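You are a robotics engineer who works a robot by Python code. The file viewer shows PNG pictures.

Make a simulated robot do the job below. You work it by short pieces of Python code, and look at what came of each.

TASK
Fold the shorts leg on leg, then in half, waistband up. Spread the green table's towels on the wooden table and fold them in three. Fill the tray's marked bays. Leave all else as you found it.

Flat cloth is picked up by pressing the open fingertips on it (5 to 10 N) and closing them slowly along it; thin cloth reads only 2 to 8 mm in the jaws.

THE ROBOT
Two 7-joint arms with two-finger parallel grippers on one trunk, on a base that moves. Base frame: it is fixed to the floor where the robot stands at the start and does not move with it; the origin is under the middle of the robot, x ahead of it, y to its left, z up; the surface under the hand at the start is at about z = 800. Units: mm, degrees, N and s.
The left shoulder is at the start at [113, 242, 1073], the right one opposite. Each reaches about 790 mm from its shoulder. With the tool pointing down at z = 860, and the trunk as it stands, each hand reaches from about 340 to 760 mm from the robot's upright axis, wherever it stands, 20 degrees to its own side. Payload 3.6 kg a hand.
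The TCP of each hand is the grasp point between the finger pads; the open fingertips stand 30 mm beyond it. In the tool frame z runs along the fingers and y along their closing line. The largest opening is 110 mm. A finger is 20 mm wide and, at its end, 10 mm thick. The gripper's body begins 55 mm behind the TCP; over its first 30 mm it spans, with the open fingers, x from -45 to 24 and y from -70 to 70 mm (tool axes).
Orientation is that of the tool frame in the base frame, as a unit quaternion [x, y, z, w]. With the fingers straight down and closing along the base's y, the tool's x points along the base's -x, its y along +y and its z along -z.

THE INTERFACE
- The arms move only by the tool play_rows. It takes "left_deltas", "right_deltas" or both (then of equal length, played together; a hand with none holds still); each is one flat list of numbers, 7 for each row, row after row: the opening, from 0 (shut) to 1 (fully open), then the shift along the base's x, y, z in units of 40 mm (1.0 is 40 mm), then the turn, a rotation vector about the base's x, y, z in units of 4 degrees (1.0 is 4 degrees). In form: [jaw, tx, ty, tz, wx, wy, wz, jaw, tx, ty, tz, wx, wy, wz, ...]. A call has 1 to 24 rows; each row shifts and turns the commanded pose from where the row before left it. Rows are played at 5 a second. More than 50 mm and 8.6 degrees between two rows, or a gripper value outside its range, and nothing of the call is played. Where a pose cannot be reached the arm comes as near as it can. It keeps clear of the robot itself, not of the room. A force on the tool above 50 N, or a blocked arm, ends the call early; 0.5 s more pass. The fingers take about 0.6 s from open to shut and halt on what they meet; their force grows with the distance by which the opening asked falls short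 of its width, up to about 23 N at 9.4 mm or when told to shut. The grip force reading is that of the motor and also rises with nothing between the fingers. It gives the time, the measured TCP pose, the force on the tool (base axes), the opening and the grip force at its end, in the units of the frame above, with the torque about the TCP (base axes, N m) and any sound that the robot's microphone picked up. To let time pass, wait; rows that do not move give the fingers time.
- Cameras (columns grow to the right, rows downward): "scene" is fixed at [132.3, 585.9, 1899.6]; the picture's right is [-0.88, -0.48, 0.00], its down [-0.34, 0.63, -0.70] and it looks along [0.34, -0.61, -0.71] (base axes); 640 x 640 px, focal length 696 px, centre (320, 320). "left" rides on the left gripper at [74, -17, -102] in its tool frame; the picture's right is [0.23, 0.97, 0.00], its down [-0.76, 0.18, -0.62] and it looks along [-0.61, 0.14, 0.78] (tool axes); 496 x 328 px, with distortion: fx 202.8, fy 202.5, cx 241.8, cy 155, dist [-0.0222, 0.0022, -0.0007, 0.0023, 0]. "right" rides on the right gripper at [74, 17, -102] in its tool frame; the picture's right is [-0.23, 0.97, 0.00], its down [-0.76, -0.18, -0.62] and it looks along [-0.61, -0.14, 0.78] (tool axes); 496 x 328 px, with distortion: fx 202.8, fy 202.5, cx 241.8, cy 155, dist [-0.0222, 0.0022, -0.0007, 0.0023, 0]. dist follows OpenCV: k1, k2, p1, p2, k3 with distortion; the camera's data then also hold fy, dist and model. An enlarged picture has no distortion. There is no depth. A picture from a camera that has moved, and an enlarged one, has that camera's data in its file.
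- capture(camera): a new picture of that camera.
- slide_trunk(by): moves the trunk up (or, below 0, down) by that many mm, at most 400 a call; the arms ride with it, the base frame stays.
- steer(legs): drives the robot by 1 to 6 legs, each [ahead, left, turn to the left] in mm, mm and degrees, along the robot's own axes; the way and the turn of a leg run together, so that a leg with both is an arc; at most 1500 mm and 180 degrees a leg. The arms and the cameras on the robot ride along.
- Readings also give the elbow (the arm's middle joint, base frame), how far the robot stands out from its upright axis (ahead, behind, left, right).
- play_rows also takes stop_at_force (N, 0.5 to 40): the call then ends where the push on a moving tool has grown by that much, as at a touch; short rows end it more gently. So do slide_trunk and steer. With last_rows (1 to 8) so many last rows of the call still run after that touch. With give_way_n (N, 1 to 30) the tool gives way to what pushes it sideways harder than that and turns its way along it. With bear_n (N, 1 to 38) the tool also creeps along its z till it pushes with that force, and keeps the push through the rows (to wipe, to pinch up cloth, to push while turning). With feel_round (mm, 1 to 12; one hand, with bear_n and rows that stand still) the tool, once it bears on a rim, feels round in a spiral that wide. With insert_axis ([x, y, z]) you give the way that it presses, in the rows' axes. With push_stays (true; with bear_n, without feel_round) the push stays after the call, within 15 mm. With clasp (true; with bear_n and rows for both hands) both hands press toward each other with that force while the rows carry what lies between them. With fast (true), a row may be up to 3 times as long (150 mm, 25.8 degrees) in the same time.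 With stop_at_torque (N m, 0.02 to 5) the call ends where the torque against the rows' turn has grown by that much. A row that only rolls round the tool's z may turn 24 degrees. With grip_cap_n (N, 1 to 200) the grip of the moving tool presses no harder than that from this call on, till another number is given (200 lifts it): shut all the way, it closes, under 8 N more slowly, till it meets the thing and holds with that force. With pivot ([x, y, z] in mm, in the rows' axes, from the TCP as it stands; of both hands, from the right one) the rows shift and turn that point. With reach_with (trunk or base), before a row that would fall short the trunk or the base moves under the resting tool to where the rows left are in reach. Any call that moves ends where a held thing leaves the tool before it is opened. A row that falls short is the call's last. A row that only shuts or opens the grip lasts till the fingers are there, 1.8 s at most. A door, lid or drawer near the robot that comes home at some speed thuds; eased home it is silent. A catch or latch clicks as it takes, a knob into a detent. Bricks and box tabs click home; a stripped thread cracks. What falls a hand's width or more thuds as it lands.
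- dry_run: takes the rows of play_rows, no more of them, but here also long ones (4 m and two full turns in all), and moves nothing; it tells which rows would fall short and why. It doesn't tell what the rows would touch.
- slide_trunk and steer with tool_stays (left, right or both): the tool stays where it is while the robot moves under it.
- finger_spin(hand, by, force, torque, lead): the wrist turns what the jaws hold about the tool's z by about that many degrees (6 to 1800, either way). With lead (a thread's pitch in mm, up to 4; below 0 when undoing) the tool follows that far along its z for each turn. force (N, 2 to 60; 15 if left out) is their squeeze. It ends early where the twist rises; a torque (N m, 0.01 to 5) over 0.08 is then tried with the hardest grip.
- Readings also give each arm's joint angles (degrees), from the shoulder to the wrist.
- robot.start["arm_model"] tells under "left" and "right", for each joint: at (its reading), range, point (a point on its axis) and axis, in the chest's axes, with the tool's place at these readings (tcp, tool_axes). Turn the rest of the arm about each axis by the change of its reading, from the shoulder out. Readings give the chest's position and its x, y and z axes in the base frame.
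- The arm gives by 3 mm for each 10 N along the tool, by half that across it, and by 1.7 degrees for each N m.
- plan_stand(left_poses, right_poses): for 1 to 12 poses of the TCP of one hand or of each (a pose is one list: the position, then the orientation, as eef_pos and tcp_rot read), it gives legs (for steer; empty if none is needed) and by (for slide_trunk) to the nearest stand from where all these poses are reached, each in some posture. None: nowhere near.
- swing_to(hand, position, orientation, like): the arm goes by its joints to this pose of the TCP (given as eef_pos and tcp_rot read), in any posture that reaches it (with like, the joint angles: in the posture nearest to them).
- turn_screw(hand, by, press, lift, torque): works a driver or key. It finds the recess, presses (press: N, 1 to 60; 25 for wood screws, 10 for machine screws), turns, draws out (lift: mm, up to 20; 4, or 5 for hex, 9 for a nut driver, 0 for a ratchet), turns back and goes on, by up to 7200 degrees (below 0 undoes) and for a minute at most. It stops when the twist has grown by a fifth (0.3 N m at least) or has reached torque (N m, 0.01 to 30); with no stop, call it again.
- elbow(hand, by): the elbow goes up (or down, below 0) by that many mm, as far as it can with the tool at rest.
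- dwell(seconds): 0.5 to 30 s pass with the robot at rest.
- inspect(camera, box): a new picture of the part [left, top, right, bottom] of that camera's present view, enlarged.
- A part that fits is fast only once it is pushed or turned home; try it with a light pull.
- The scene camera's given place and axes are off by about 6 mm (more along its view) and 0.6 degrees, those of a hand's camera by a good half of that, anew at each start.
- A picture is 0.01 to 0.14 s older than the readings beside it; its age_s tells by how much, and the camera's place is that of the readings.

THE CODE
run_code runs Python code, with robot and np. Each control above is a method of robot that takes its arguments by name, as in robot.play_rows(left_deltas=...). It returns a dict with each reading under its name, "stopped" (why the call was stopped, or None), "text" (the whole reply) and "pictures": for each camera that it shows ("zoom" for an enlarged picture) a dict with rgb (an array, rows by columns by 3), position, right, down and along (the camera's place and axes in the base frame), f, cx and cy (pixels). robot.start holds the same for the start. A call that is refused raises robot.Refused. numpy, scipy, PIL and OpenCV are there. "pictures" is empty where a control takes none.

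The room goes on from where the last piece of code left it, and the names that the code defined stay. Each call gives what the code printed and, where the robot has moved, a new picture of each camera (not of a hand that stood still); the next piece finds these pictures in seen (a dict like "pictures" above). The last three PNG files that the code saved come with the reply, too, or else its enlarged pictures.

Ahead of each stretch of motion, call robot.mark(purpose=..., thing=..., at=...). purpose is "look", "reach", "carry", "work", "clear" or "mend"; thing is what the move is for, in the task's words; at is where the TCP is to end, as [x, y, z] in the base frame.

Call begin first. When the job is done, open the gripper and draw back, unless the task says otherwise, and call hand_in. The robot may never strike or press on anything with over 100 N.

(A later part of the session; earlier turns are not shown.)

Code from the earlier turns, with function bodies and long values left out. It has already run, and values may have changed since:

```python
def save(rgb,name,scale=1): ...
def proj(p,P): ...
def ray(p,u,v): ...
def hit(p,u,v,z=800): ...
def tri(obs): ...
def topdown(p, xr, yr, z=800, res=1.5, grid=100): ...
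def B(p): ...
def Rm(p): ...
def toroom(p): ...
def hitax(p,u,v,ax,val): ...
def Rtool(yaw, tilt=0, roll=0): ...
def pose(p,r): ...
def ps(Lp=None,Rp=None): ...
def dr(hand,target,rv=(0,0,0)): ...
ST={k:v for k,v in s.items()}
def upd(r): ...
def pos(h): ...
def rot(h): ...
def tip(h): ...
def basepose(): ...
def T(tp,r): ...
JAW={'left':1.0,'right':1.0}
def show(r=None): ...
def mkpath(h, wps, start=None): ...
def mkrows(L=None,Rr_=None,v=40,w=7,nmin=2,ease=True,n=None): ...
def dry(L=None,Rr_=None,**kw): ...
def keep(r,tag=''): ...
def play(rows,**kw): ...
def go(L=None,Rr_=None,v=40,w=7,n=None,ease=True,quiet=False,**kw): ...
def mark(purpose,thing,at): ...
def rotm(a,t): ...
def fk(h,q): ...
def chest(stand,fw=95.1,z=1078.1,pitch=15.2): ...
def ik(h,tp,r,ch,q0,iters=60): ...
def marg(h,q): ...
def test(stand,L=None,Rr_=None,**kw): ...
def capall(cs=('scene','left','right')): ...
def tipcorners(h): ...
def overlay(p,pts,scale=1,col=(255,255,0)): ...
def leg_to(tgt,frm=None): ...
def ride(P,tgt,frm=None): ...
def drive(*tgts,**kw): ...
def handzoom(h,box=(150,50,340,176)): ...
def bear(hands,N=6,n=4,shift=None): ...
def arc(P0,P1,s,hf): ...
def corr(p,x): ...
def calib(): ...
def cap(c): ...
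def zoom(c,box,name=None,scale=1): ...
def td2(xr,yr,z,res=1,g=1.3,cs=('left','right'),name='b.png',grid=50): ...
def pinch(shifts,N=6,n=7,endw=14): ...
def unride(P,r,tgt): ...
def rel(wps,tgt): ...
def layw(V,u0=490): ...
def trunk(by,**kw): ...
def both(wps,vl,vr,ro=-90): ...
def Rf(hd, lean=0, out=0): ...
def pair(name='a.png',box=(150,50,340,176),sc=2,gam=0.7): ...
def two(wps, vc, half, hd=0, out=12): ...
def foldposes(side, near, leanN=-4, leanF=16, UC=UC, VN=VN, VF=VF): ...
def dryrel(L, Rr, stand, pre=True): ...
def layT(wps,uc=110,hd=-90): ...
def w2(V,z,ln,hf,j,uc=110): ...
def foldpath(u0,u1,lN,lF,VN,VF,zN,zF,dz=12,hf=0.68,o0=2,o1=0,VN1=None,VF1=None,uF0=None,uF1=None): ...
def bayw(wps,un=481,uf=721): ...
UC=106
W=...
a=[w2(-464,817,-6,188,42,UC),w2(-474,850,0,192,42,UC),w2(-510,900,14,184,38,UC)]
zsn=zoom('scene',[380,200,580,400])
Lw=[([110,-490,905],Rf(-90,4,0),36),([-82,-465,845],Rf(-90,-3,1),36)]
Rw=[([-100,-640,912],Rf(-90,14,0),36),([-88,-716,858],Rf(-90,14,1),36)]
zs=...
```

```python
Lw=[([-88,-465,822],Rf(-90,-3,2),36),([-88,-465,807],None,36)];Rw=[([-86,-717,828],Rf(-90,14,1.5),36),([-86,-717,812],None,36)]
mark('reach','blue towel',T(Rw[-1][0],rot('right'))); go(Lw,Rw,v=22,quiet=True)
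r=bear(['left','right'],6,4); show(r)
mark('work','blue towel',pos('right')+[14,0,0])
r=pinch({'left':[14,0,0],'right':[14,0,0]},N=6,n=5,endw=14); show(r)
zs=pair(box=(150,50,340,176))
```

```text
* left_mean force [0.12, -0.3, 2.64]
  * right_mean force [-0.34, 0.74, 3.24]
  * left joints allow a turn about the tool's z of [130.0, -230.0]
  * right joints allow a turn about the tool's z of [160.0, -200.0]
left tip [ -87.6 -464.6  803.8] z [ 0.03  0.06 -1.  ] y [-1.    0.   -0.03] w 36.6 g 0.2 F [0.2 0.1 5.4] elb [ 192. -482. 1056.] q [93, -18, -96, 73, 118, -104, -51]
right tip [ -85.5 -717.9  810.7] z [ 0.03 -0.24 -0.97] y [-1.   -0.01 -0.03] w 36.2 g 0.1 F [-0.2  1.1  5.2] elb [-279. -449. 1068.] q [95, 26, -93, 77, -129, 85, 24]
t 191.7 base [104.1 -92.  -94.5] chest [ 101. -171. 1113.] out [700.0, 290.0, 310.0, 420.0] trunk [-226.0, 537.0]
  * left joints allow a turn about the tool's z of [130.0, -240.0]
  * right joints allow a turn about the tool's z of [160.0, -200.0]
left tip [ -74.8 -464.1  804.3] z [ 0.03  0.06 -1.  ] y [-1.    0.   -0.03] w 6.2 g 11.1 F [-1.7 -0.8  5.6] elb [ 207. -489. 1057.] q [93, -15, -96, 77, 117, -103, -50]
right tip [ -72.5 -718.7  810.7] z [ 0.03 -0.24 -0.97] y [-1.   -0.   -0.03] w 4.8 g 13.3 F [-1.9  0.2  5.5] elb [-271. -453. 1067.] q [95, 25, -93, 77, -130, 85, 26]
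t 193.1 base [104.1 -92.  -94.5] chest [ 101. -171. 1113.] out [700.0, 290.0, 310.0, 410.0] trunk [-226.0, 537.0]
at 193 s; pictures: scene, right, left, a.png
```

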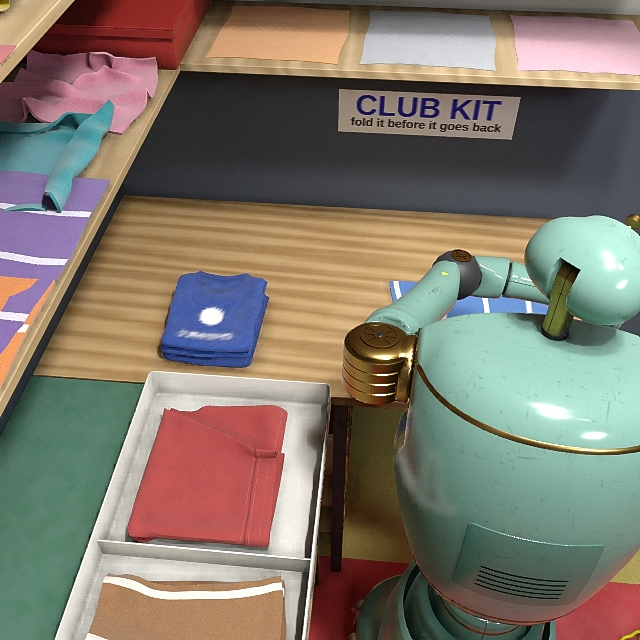

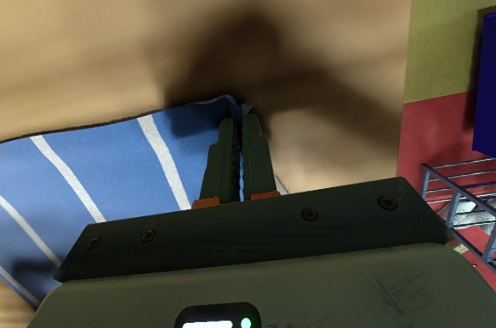

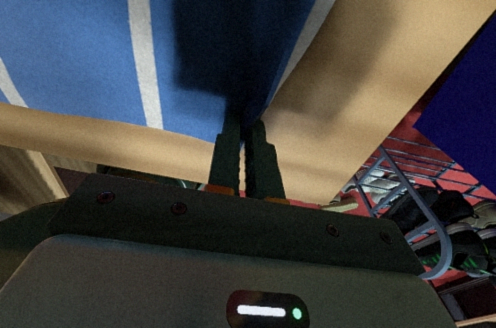

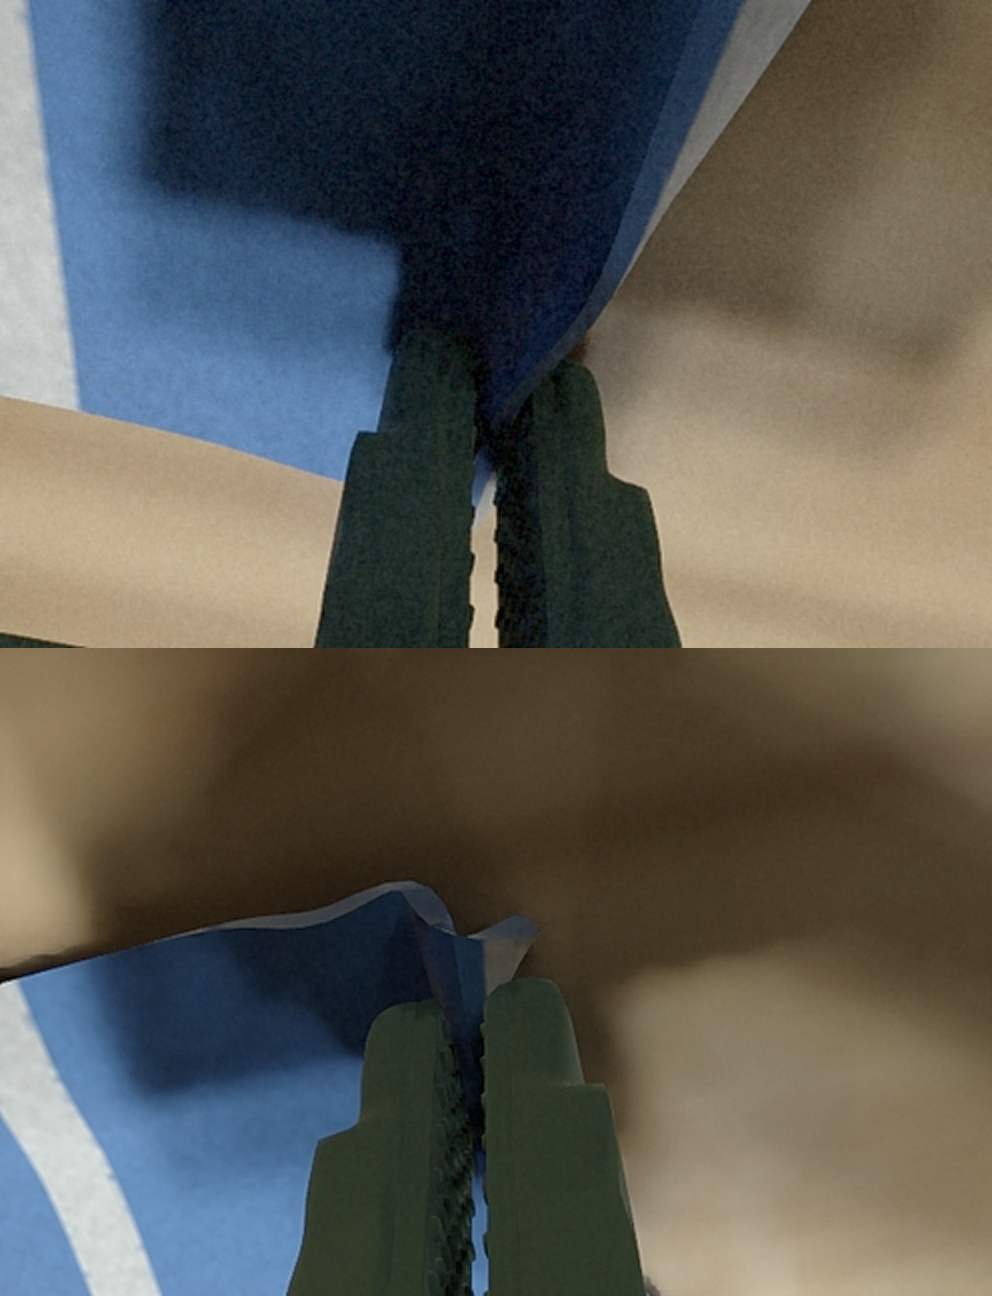

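```python
N,F=foldpath(-74,122,-3,18,-465,-718,805,812,dz=13,VN1=-467,VF1=-723,uF0=-72,uF1=130)
SN=[([134,-467,817],None,26),([165,-467,817],None,26),([178,-467,850],None,32)]
SF=[([142,-723,826],Rf(-90,19,1),26),([171,-723,826],Rf(-90,21,3),26),([178,-723,857],Rf(-90,24,6),32)]
if dry(N+SN,F+SF,v=24):
    mark('work','blue towel',T(*F[-1][:2])); go(N,F,v=24,quiet=True)
    mark('clear','blue towel',T(*SF[-1][:2])); go(SN,SF,v=14)
    capall(); zs=pair('c.png',box=(100,0,496,262)); td2((-30,380),(-820,-400),809,res=0.6,g=1.2)
```

```text
16 rows: every row is in reach
  * left joints allow a turn about the tool's z of [160.0, -260.0]
  * right joints allow a turn about the tool's z of [140.0, -220.0]
left tip [ 178.4 -467.3  850.7] z [ 0.01  0.05 -1.  ] y [-1.   -0.   -0.01] w 32.8 g 0.0 F [-0.1 -0.4 -0.1] elb [ 464. -498. 1095.] q [100, 33, -96, 128, 120, -104, -48]
right tip [ 177.7 -723.7  857. ] z [ 0.1  -0.4  -0.91] y [-0.99 -0.04 -0.09] w 32.8 g 0.1 F [ 0.7  0.3 -1.8] elb [ -87. -478. 1080.] q [98, -9, -92, 58, -137, 83, 42]
t 199.2 base [104.1 -92.  -94.5] chest [ 101. -172. 1113.] out [660.0, 290.0, 450.0, 300.0] trunk [-226.0, 537.0]
at 199 s; pictures: scene, right, left, c.png, b.png
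```

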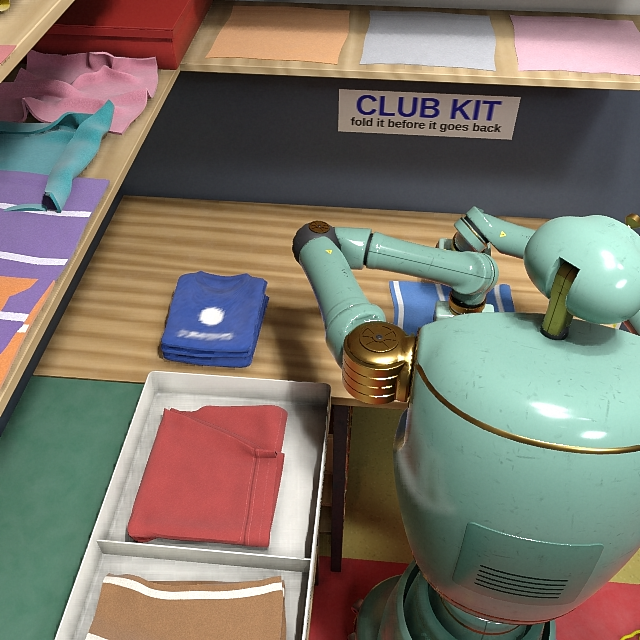

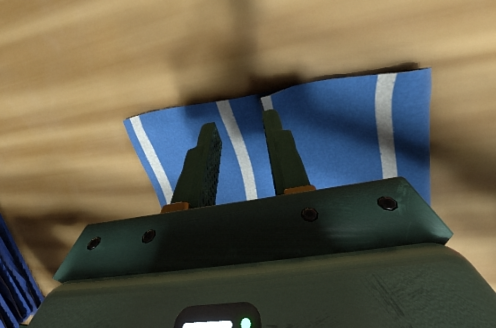

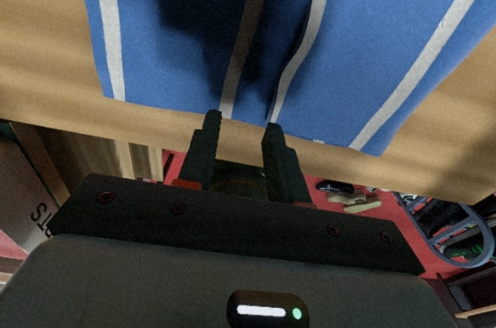

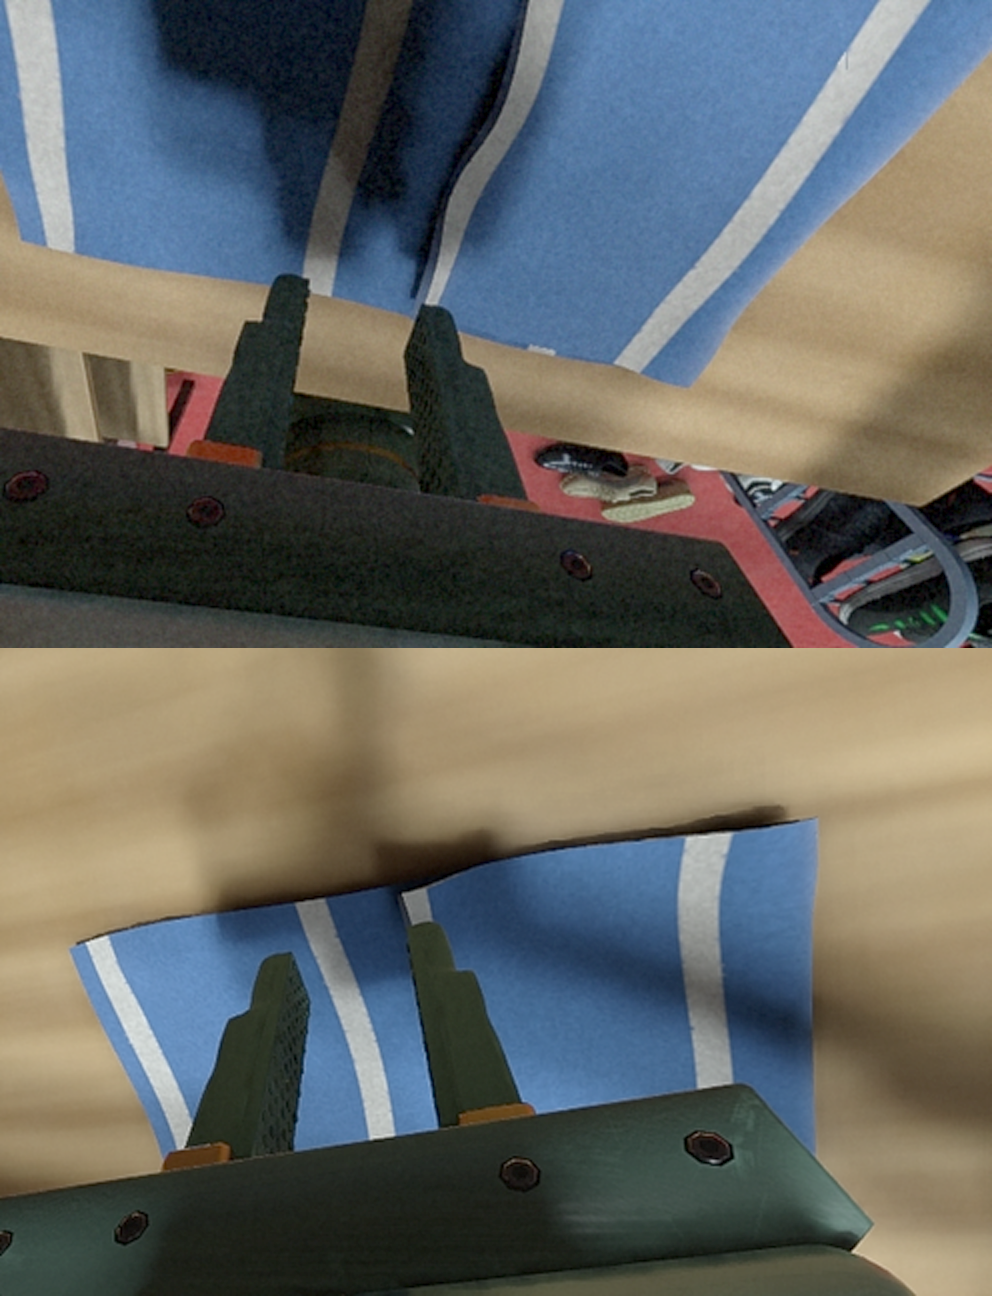

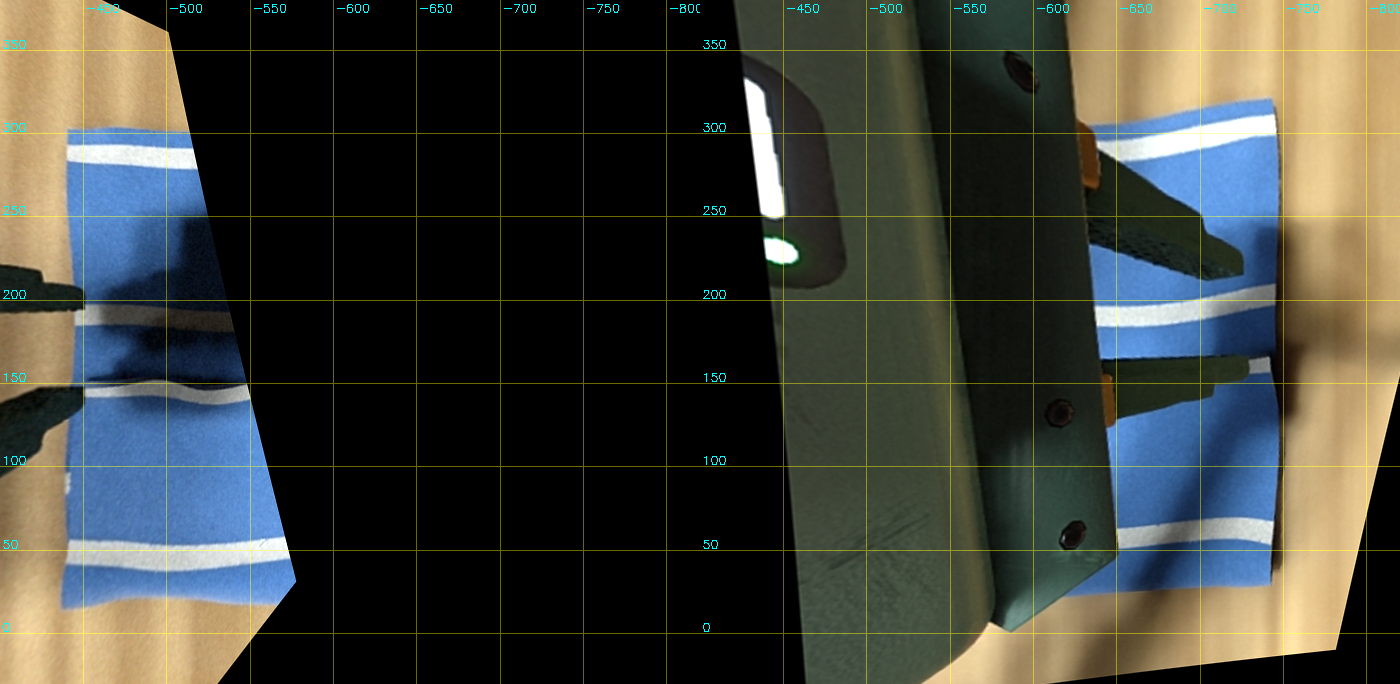

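```python
WS2=(106,-101,-80)
mark('reach','blue towel',ride(pos('right'),WS2))
drive(WS2)
Lw=[([287,-462,830],Rf(-90,-3,-2),36)];Rw=[([300,-722,836],Rf(-90,22,-0.5),36)]
if dry(Lw,Rw,v=25):
    go(Lw,Rw,v=25)
    capall(); zs=pair(box=(100,20,400,216)); td2((150,400),(-800,-400),806,res=0.6,g=1.2)
```

```text
left tip [ 271.6 -446.5  850.7] z [-0.01  0.05 -1.  ] y [-0.97 -0.25 -0.01] w 32.8 g 0.1 F [-0.  -0.3 -0.1] elb [ 557. -405. 1094.] q [100, 33, -96, 128, 120, -104, -48]
right tip [ 335.4 -694.8  856.9] z [ 0.2  -0.36 -0.91] y [-0.95 -0.29 -0.09] w 32.8 g 0.1 F [ 0.8  0.3 -1.2] elb [  17. -524. 1080.] q [98, -9, -92, 58, -137, 83, 41]
t 200.5 base [ 112.6 -101.   -80.4] chest [ 123. -180. 1113.] out [660.0, 310.0, 450.0, 300.0] trunk [-226.0, 537.0]
5 rows: every row is in reach
  * left joints allow a turn about the tool's z of [130.0, -270.0]
  * right joints allow a turn about the tool's z of [130.0, -220.0]
left tip [ 287.  -460.9  829.7] z [-0.04  0.05 -1.  ] y [-1.   -0.    0.04] w 35.8 g 0.1 F [-0.3 -0.4  0. ] elb [ 572. -389. 1067.] q [94, 37, -93, 126, 116, -104, -68]
right tip [ 300.3 -721.7  836. ] z [-0.   -0.37 -0.93] y [-1.   -0.    0.01] w 35.8 g 0.0 F [ 0.1 -0.4 -0.7] elb [  46. -508. 1078.] q [97, -15, -96, 44, -138, 90, 46]
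t 202.6 base [ 112.7 -101.   -80.5] chest [ 123. -180. 1113.] out [680.0, 310.0, 470.0, 310.0] trunk [-226.0, 537.0]
at 203 s; pictures: scene, right, left, a.png, b.png
```

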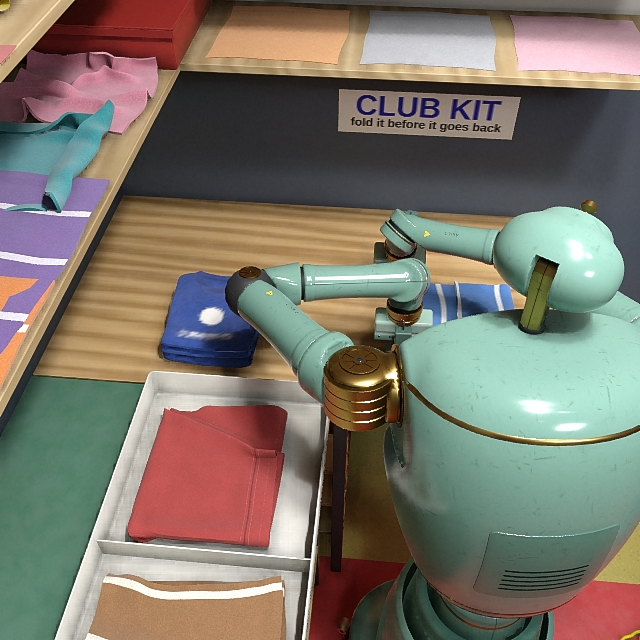

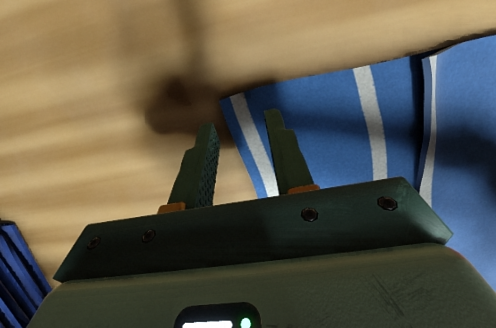

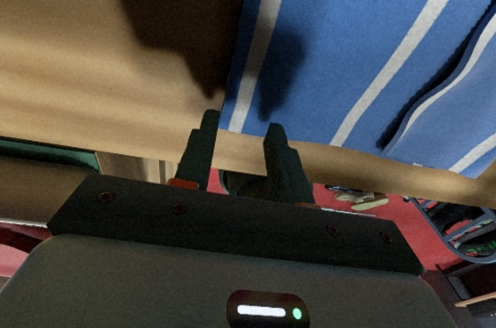

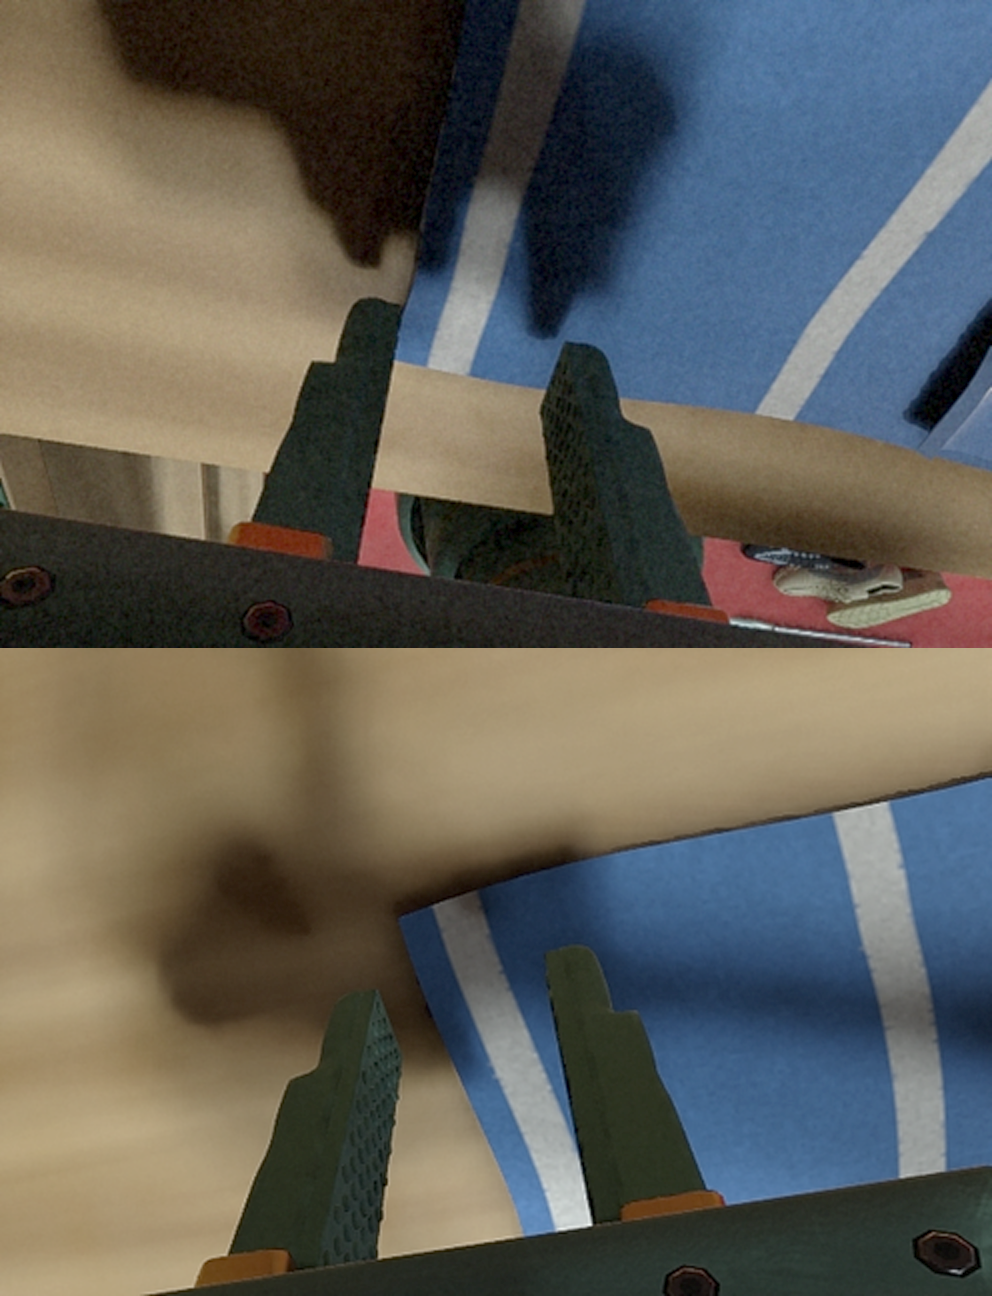

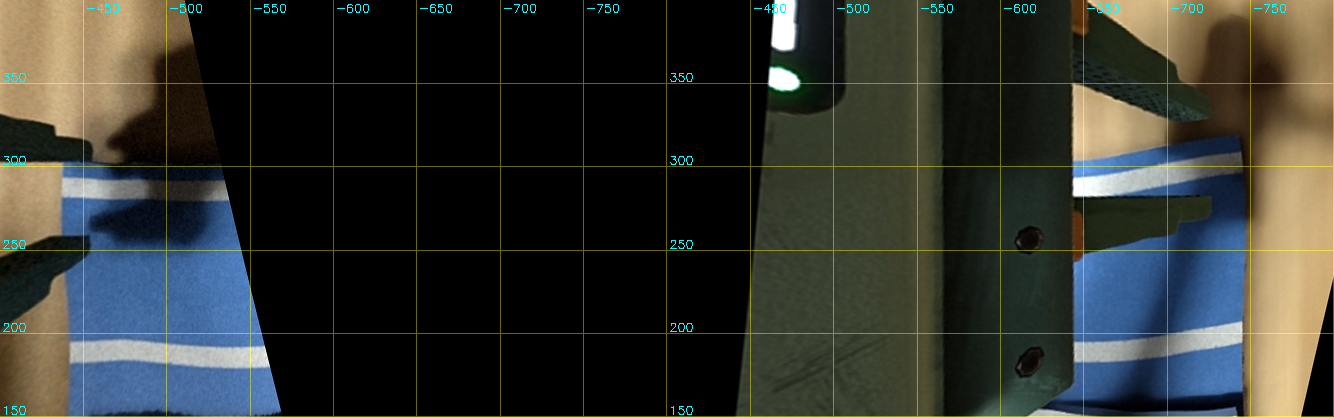

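```python
Lw=[([287,-460,807.5],None,36)];Rw=[([300,-722,813],None,36)]
mark('reach','blue towel',T(Rw[-1][0],rot('right'))); go(Lw,Rw,v=15,quiet=True)
r=bear(['left','right'],6,4); show(r)
mark('work','blue towel',pos('right')+[-14,0,0])
r=pinch({'left':[-14,0,0],'right':[-14,0,0]},N=6,n=5,endw=14); show(r)
zs=pair(box=(150,50,340,176))
if min(ST['left_width'],ST['right_width'])>3.0:
    N,F=foldpath(273,63,-3,20,-460,-722,805,812,dz=19,o0=-1,VN1=-463,VF1=-724,uF0=286,uF1=75)
    if dry(N,F,v=24):
        mark('work','blue towel',T(*F[-1][:2])); go(N,F,v=24)
        zs=pair('c.png',box=(100,0,400,196))
```

```text
* left_mean force [0.47, -1.08, 2.86]
  * right_mean force [-0.41, 0.35, 2.32]
  * left joints allow a turn about the tool's z of [110.0, -250.0]
  * right joints allow a turn about the tool's z of [130.0, -220.0]
left tip [ 286.8 -459.8  805.1] z [-0.03  0.05 -1.  ] y [-1.   -0.    0.03] w 35.7 g 0.1 F [ 0.2 -1.8  6.2] elb [ 571. -386. 1049.] q [90, 37, -94, 124, 111, -103, -70]
right tip [ 300.5 -723.2  810. ] z [-0.01 -0.37 -0.93] y [-1.   -0.    0.01] w 36.0 g 0.9 F [-0.5  1.1  6.2] elb [  53. -501. 1062.] q [94, -17, -97, 39, -138, 87, 46]
t 204.4 base [ 112.7 -101.   -80.5] chest [ 123. -179. 1113.] out [680.0, 310.0, 470.0, 310.0] trunk [-226.0, 537.0]
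  * left joints allow a turn about the tool's z of [110.0, -250.0]
  * right joints allow a turn about the tool's z of [130.0, -230.0]
left tip [ 273.4 -460.   804.8] z [-0.03  0.05 -1.  ] y [-1.   -0.    0.03] w 5.0 g 15.8 F [ 2.2 -1.2  6.1] elb [ 559. -396. 1049.] q [90, 34, -94, 124, 110, -103, -67]
right tip [ 288.  -723.6  810.4] z [-0.01 -0.38 -0.93] y [-1.    0.    0.01] w 4.6 g 14.7 F [ 1.5 -0.8  6.4] elb [  34. -513. 1063.] q [95, -13, -98, 46, -139, 88, 49]
t 205.8 base [ 112.7 -101.   -80.5] chest [ 123. -179. 1113.] out [680.0, 310.0, 450.0, 310.0] trunk [-226.0, 537.0]
14 rows: every row is in reach
  * left joints allow a turn about the tool's z of [140.0, -260.0]
  * right joints allow a turn about the tool's z of [140.0, -240.0]
left tip [  62.3 -462.8  822.4] z [ 0.    0.06 -1.  ] y [-1. -0. -0.] w 4.5 g 23.8 F [ 0.2 -0.7  0.8] elb [ 349. -469. 1074.] q [97, -7, -97, 96, 118, -101, -55]
right tip [  72.8 -724.7  828.2] z [-0.   -0.34 -0.94] y [-1. -0.  0.] w 4.3 g 23.3 F [ 0.1 -0.4 -0.2] elb [-190. -542. 1088.] q [100, 29, -99, 93, -140, 90, 52]
t 209.2 base [ 112.7 -101.   -80.5] chest [ 123. -180. 1113.] out [650.0, 310.0, 300.0, 440.0] trunk [-226.0, 537.0]
at 209 s; pictures: scene, right, left, a.png, c.png
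```

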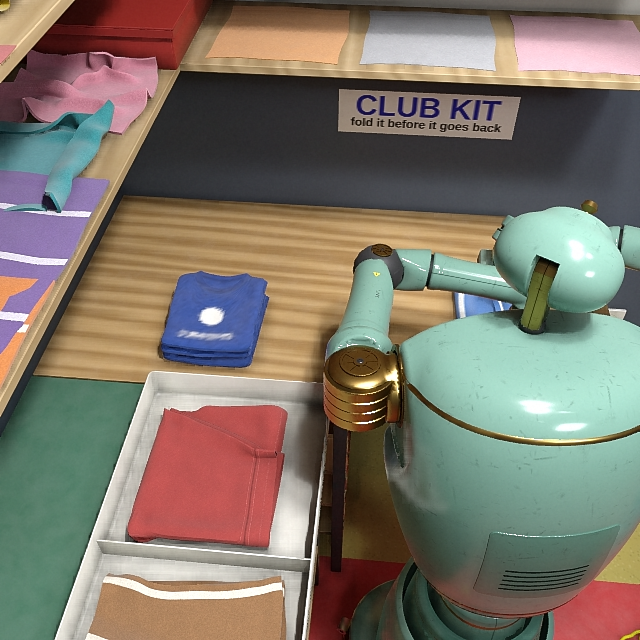

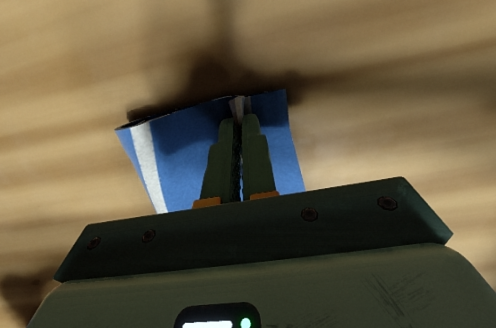

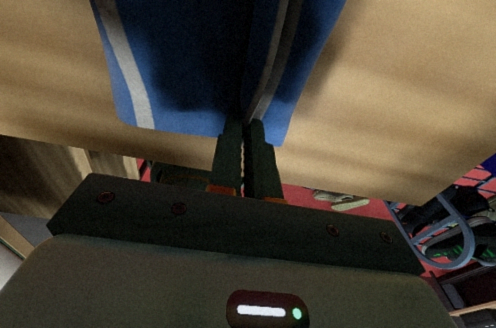

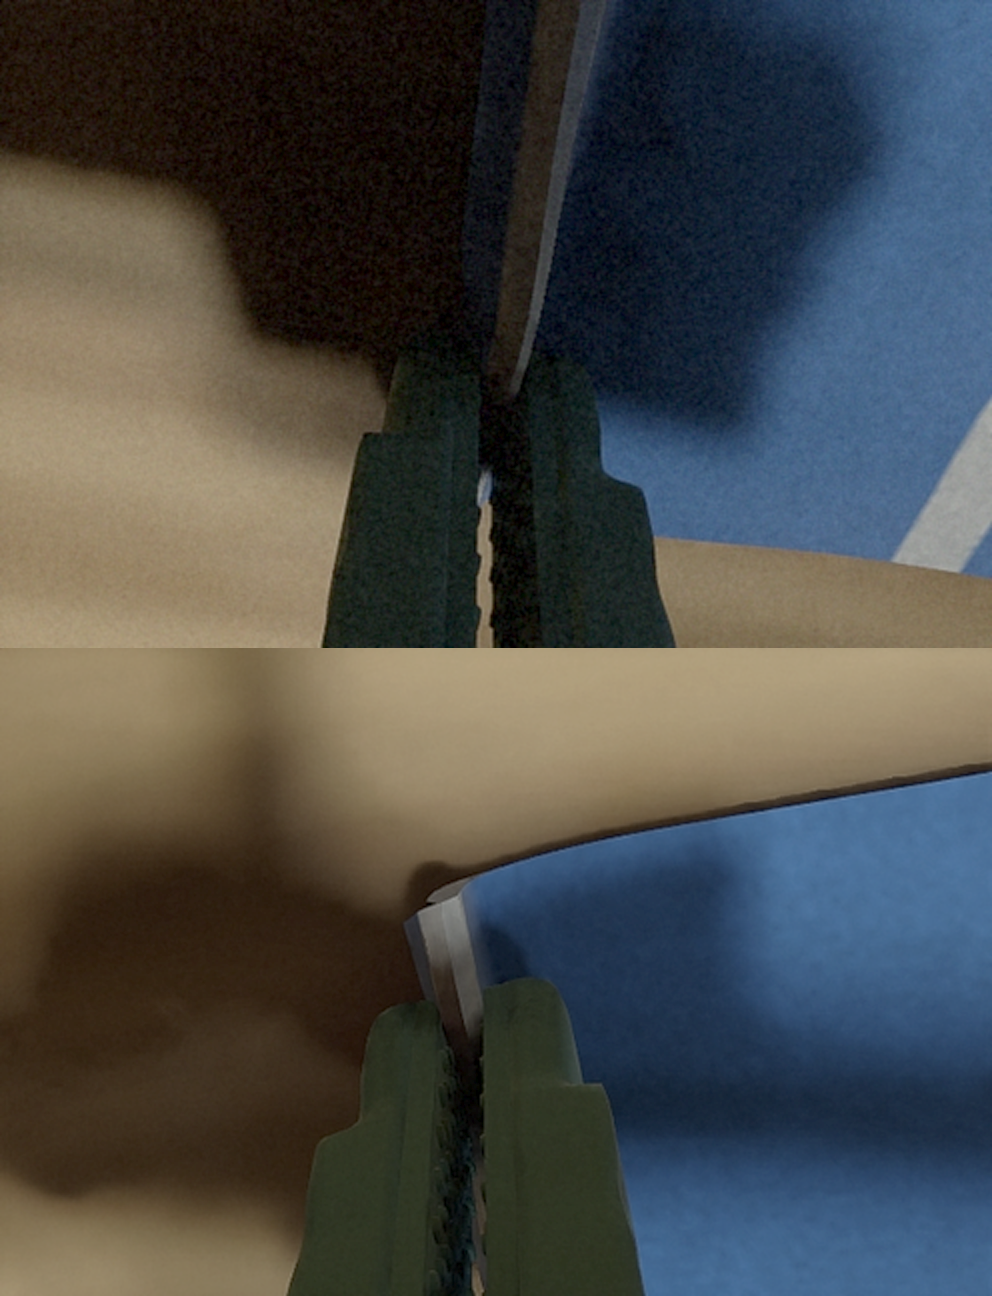

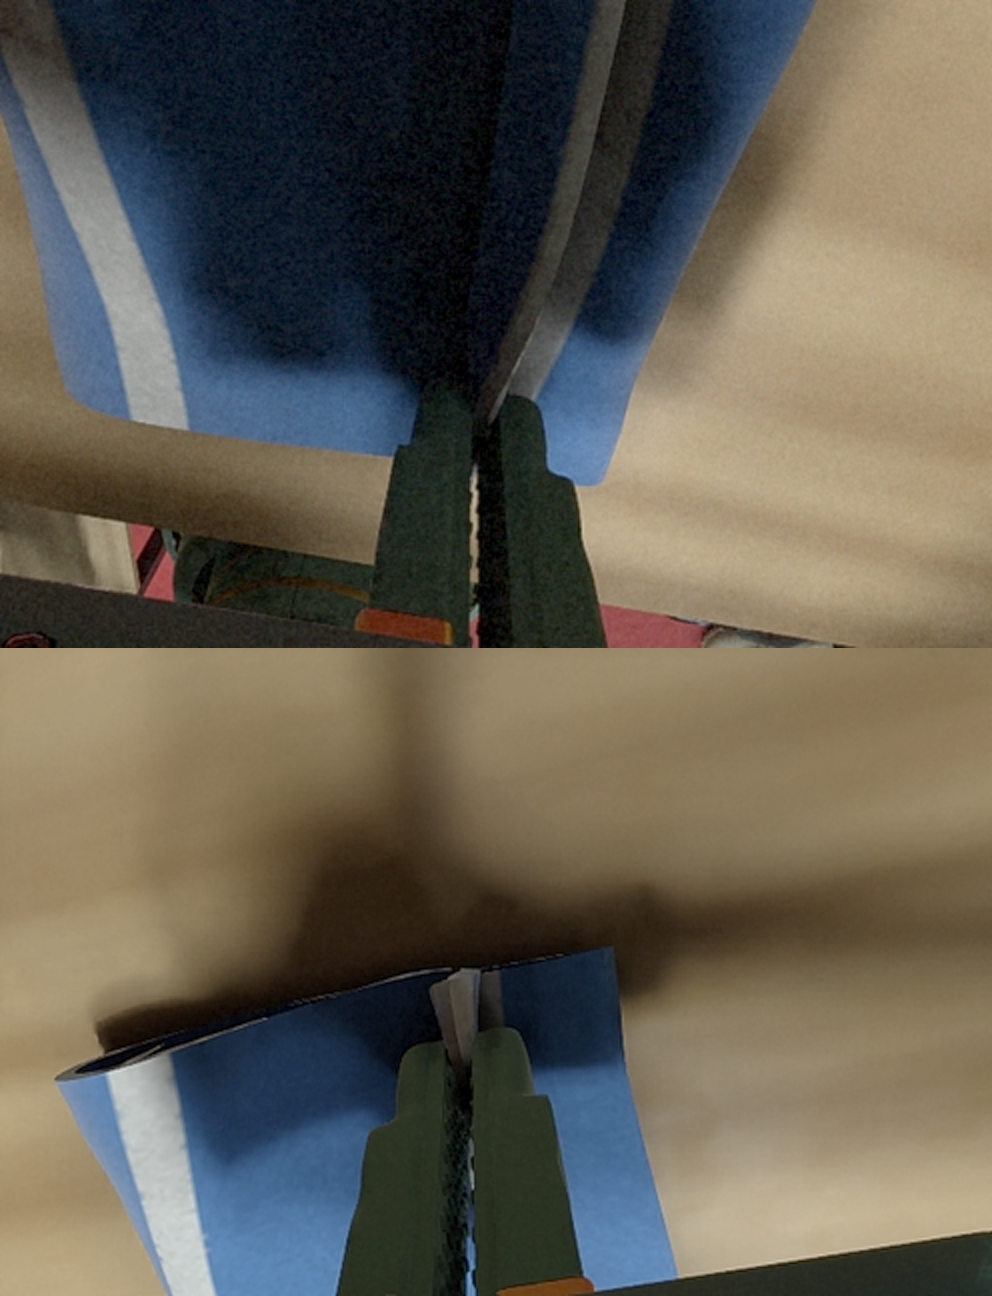

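```python
import inspect as _i
print(tip('left'), tip('right'), basepose(), JAW)
```

```text
[  62.30547939 -462.84880016  822.35995815] [  72.80517516 -724.65254392  828.17517883] [ 112.68316071 -100.95476855  -80.5       ] {'left': 0.0, 'right': 0.0}
at 209 s; pictures: none, as the robot has not moved
```

```python
capall()
zs=pair('a.png',(110,30,380,210),sc=1.4)
td2((-120,260),(-800,-400),812,res=1,g=1.2)
zoom('scene',(330,150,560,380),'c.png')
```

```text
at 209 s; pictures: a.png, b.png, c.png
```

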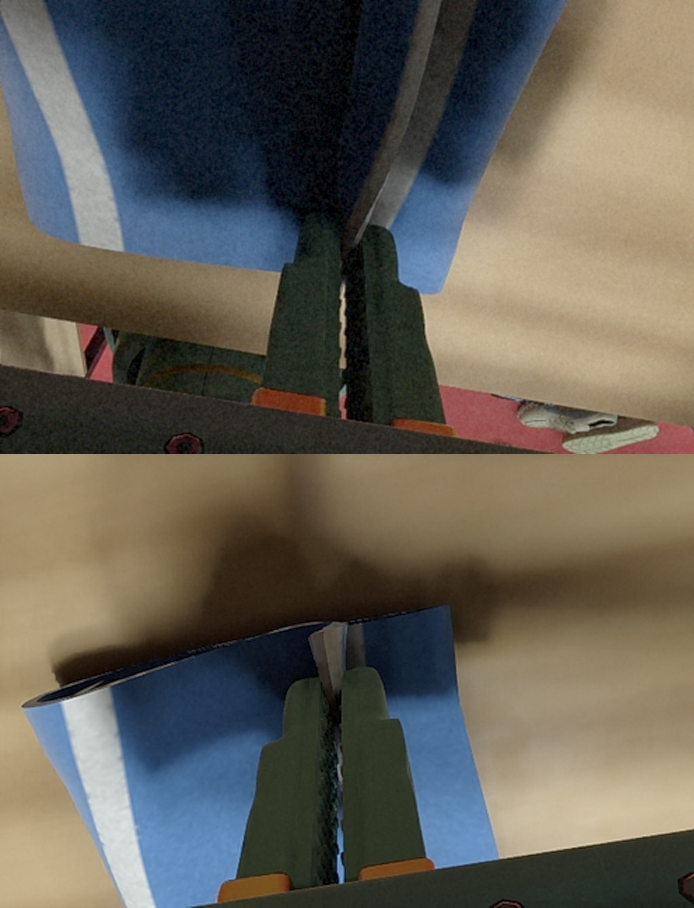

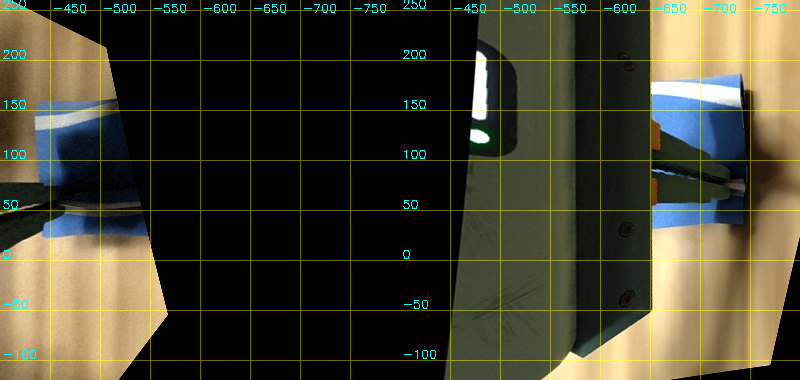

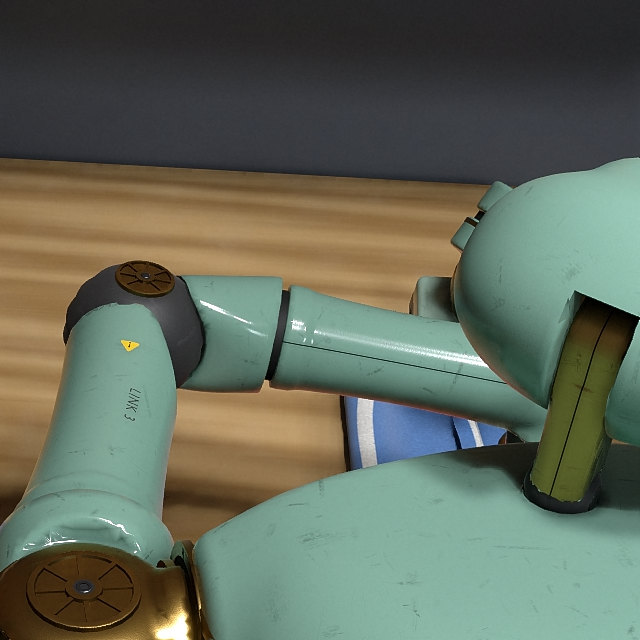

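```python
L=[([51,-463,822],Rf(-90,-3,0),26),([17,-463,822],Rf(-90,-3,0),26),([13,-466,845],Rf(-90,-3,2),40),([39,-473,858],Rf(-90,-3,5),50)]
Rr=[([62,-725,829],Rf(-90,20,0),26),([28,-725,829],Rf(-90,20,0),26),([24,-722,850],Rf(-90,18,2),40),([50,-714,862],Rf(-90,14,5),50)]
if dry(L,Rr,v=14):
    mark('work','blue towel: smooth the folded end',[39,-473,888])
    r=go(L,Rr,v=14)
    capall()
    zs=pair('a.png',(110,30,380,210),sc=1.4)
    td2((-120,260),(-800,-400),815,res=1,g=1.2)
```

```text
10 rows: every row is in reach
  * left joints allow a turn about the tool's z of [150.0, -250.0]
  * right joints allow a turn about the tool's z of [150.0, -220.0]
left tip [  38.8 -473.4  857.1] z [ 0.08  0.05 -1.  ] y [-1.    0.01 -0.08] w 48.6 g 0.0 F [-0.1 -0.1 -0.4] elb [ 308. -466. 1107.] q [103, -15, -96, 87, 128, -108, -54]
right tip [  50.2 -714.6  861.5] z [ 0.09 -0.24 -0.97] y [-1.   -0.02 -0.09] w 48.3 g 0.1 F [ 0.5  0.6 -0.8] elb [-227. -530. 1100.] q [101, 36, -94, 96, -129, 90, 44]
t 211.7 base [ 112.7 -101.   -80.5] chest [ 123. -180. 1113.] out [650.0, 310.0, 310.0, 470.0] trunk [-226.0, 537.0]
at 212 s; pictures: scene, right, left, a.png, b.png
```

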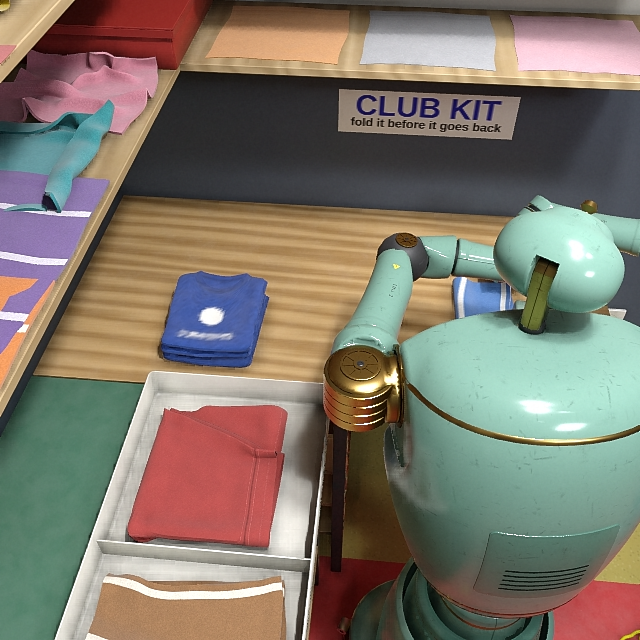

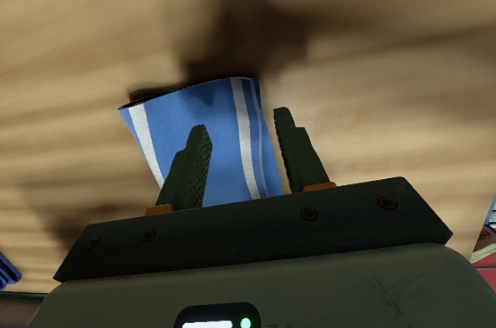

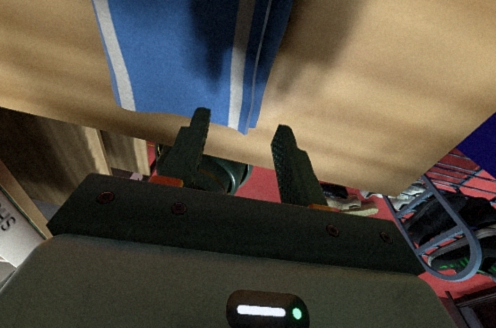

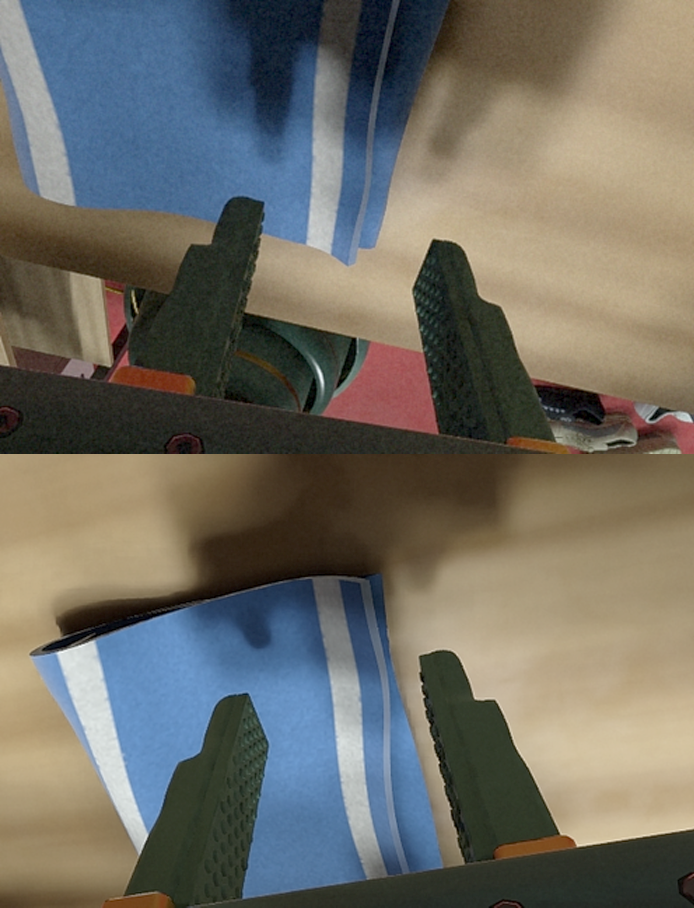

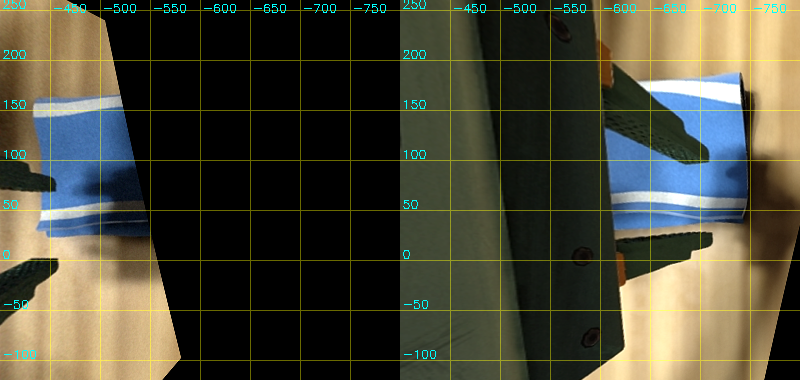

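```python
td2((-20,120),(-560,-420),809,res=0.35,g=1.4,cs=('left',),name='a.png',grid=20)
td2((-20,120),(-770,-630),815,res=0.35,g=1.2,cs=('right',),name='b.png',grid=20)
```

```text
at 212 s; pictures: a.png, b.png
```

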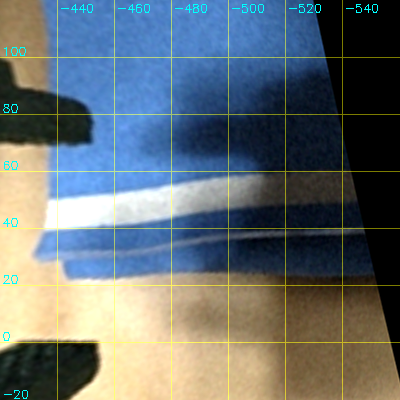

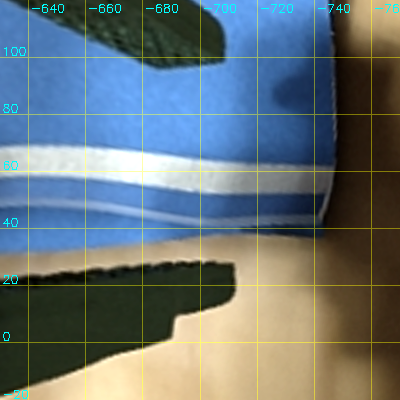

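```python
L=[([45,-473,835],Rf(-90,-3,5),50),([45,-473,812],Rf(-90,-3,5),50)]
Rr=[([59,-714,840],Rf(-90,12,5),50),([59,-714,817],Rf(-90,12,5),50)]
if dry(L,Rr,v=16):
    mark('reach','folded blue towel',[45,-473,840])
    r=go(L,Rr,v=16)
    r=bear(['left','right'],7,4); show(r)
    capall(('left','right')); zs=pair('a.png')
    r=pinch({'left':[17,0,0],'right':[17,0,0]},N=7,n=6,endw=18); show(r)
    capall(('left','right')); zs=pair('b.png')
```

```text
5 rows: every row is in reach
  * left joints allow a turn about the tool's z of [140.0, -240.0]
  * right joints allow a turn about the tool's z of [150.0, -230.0]
left tip [  44.9 -472.5  812.8] z [ 0.09  0.05 -0.99] y [-1.    0.01 -0.09] w 48.6 g 0.6 F [-0.  -0.1  0.2] elb [ 310. -465. 1076.] q [97, -14, -99, 87, 121, -105, -56]
right tip [  59.1 -712.9  817.2] z [ 0.09 -0.21 -0.97] y [-1.   -0.02 -0.08] w 48.3 g 0.2 F [ 0.1  0.2 -0.1] elb [-214. -534. 1076.] q [96, 34, -95, 92, -131, 87, 45]
t 213.2 base [ 112.7 -101.   -80.5] chest [ 123. -180. 1113.] out [660.0, 310.0, 310.0, 460.0] trunk [-226.0, 537.0]
  * left_mean force [0.09, -0.99, 2.48]
  * right_mean force [-0.66, 0.53, 3.17]
  * left joints allow a turn about the tool's z of [140.0, -240.0]
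  * right joints allow a turn about the tool's z of [150.0, -230.0]
left tip [  45.4 -472.6  808.1] z [ 0.09  0.05 -0.99] y [-1.    0.01 -0.09] w 48.6 g 0.3 F [-0.3 -1.4  3.9] elb [ 310. -465. 1073.] q [97, -14, -100, 86, 121, -105, -56]
right tip [  59.4 -714.   812.7] z [ 0.09 -0.21 -0.97] y [-1.   -0.02 -0.09] w 50.9 g 0.0 F [-1.3  0.8  4.8] elb [-214. -534. 1073.] q [96, 34, -95, 91, -131, 86, 45]
t 214.4 base [ 112.7 -101.   -80.5] chest [ 123. -179. 1113.] out [660.0, 310.0, 310.0, 460.0] trunk [-226.0, 537.0]
  * left joints allow a turn about the tool's z of [140.0, -250.0]
  * right joints allow a turn about the tool's z of [150.0, -230.0]
left tip [  61.6 -472.1  809.4] z [ 0.09  0.04 -0.99] y [-1.    0.01 -0.09] w 12.2 g 11.7 F [-2.8 -1.8  7.3] elb [ 327. -467. 1075.] q [97, -11, -100, 90, 120, -104, -55]
right tip [  75.4 -714.   813.9] z [ 0.09 -0.21 -0.97] y [-1.   -0.02 -0.09] w 11.2 g 12.9 F [-2.5  1.5  7.6] elb [-198. -538. 1073.] q [96, 31, -95, 89, -131, 86, 45]
t 216.0 base [ 112.6 -101.   -80.5] chest [ 122. -179. 1113.] out [660.0, 310.0, 300.0, 440.0] trunk [-226.0, 537.0]
at 216 s; pictures: scene, right, left, a.png, b.png
```

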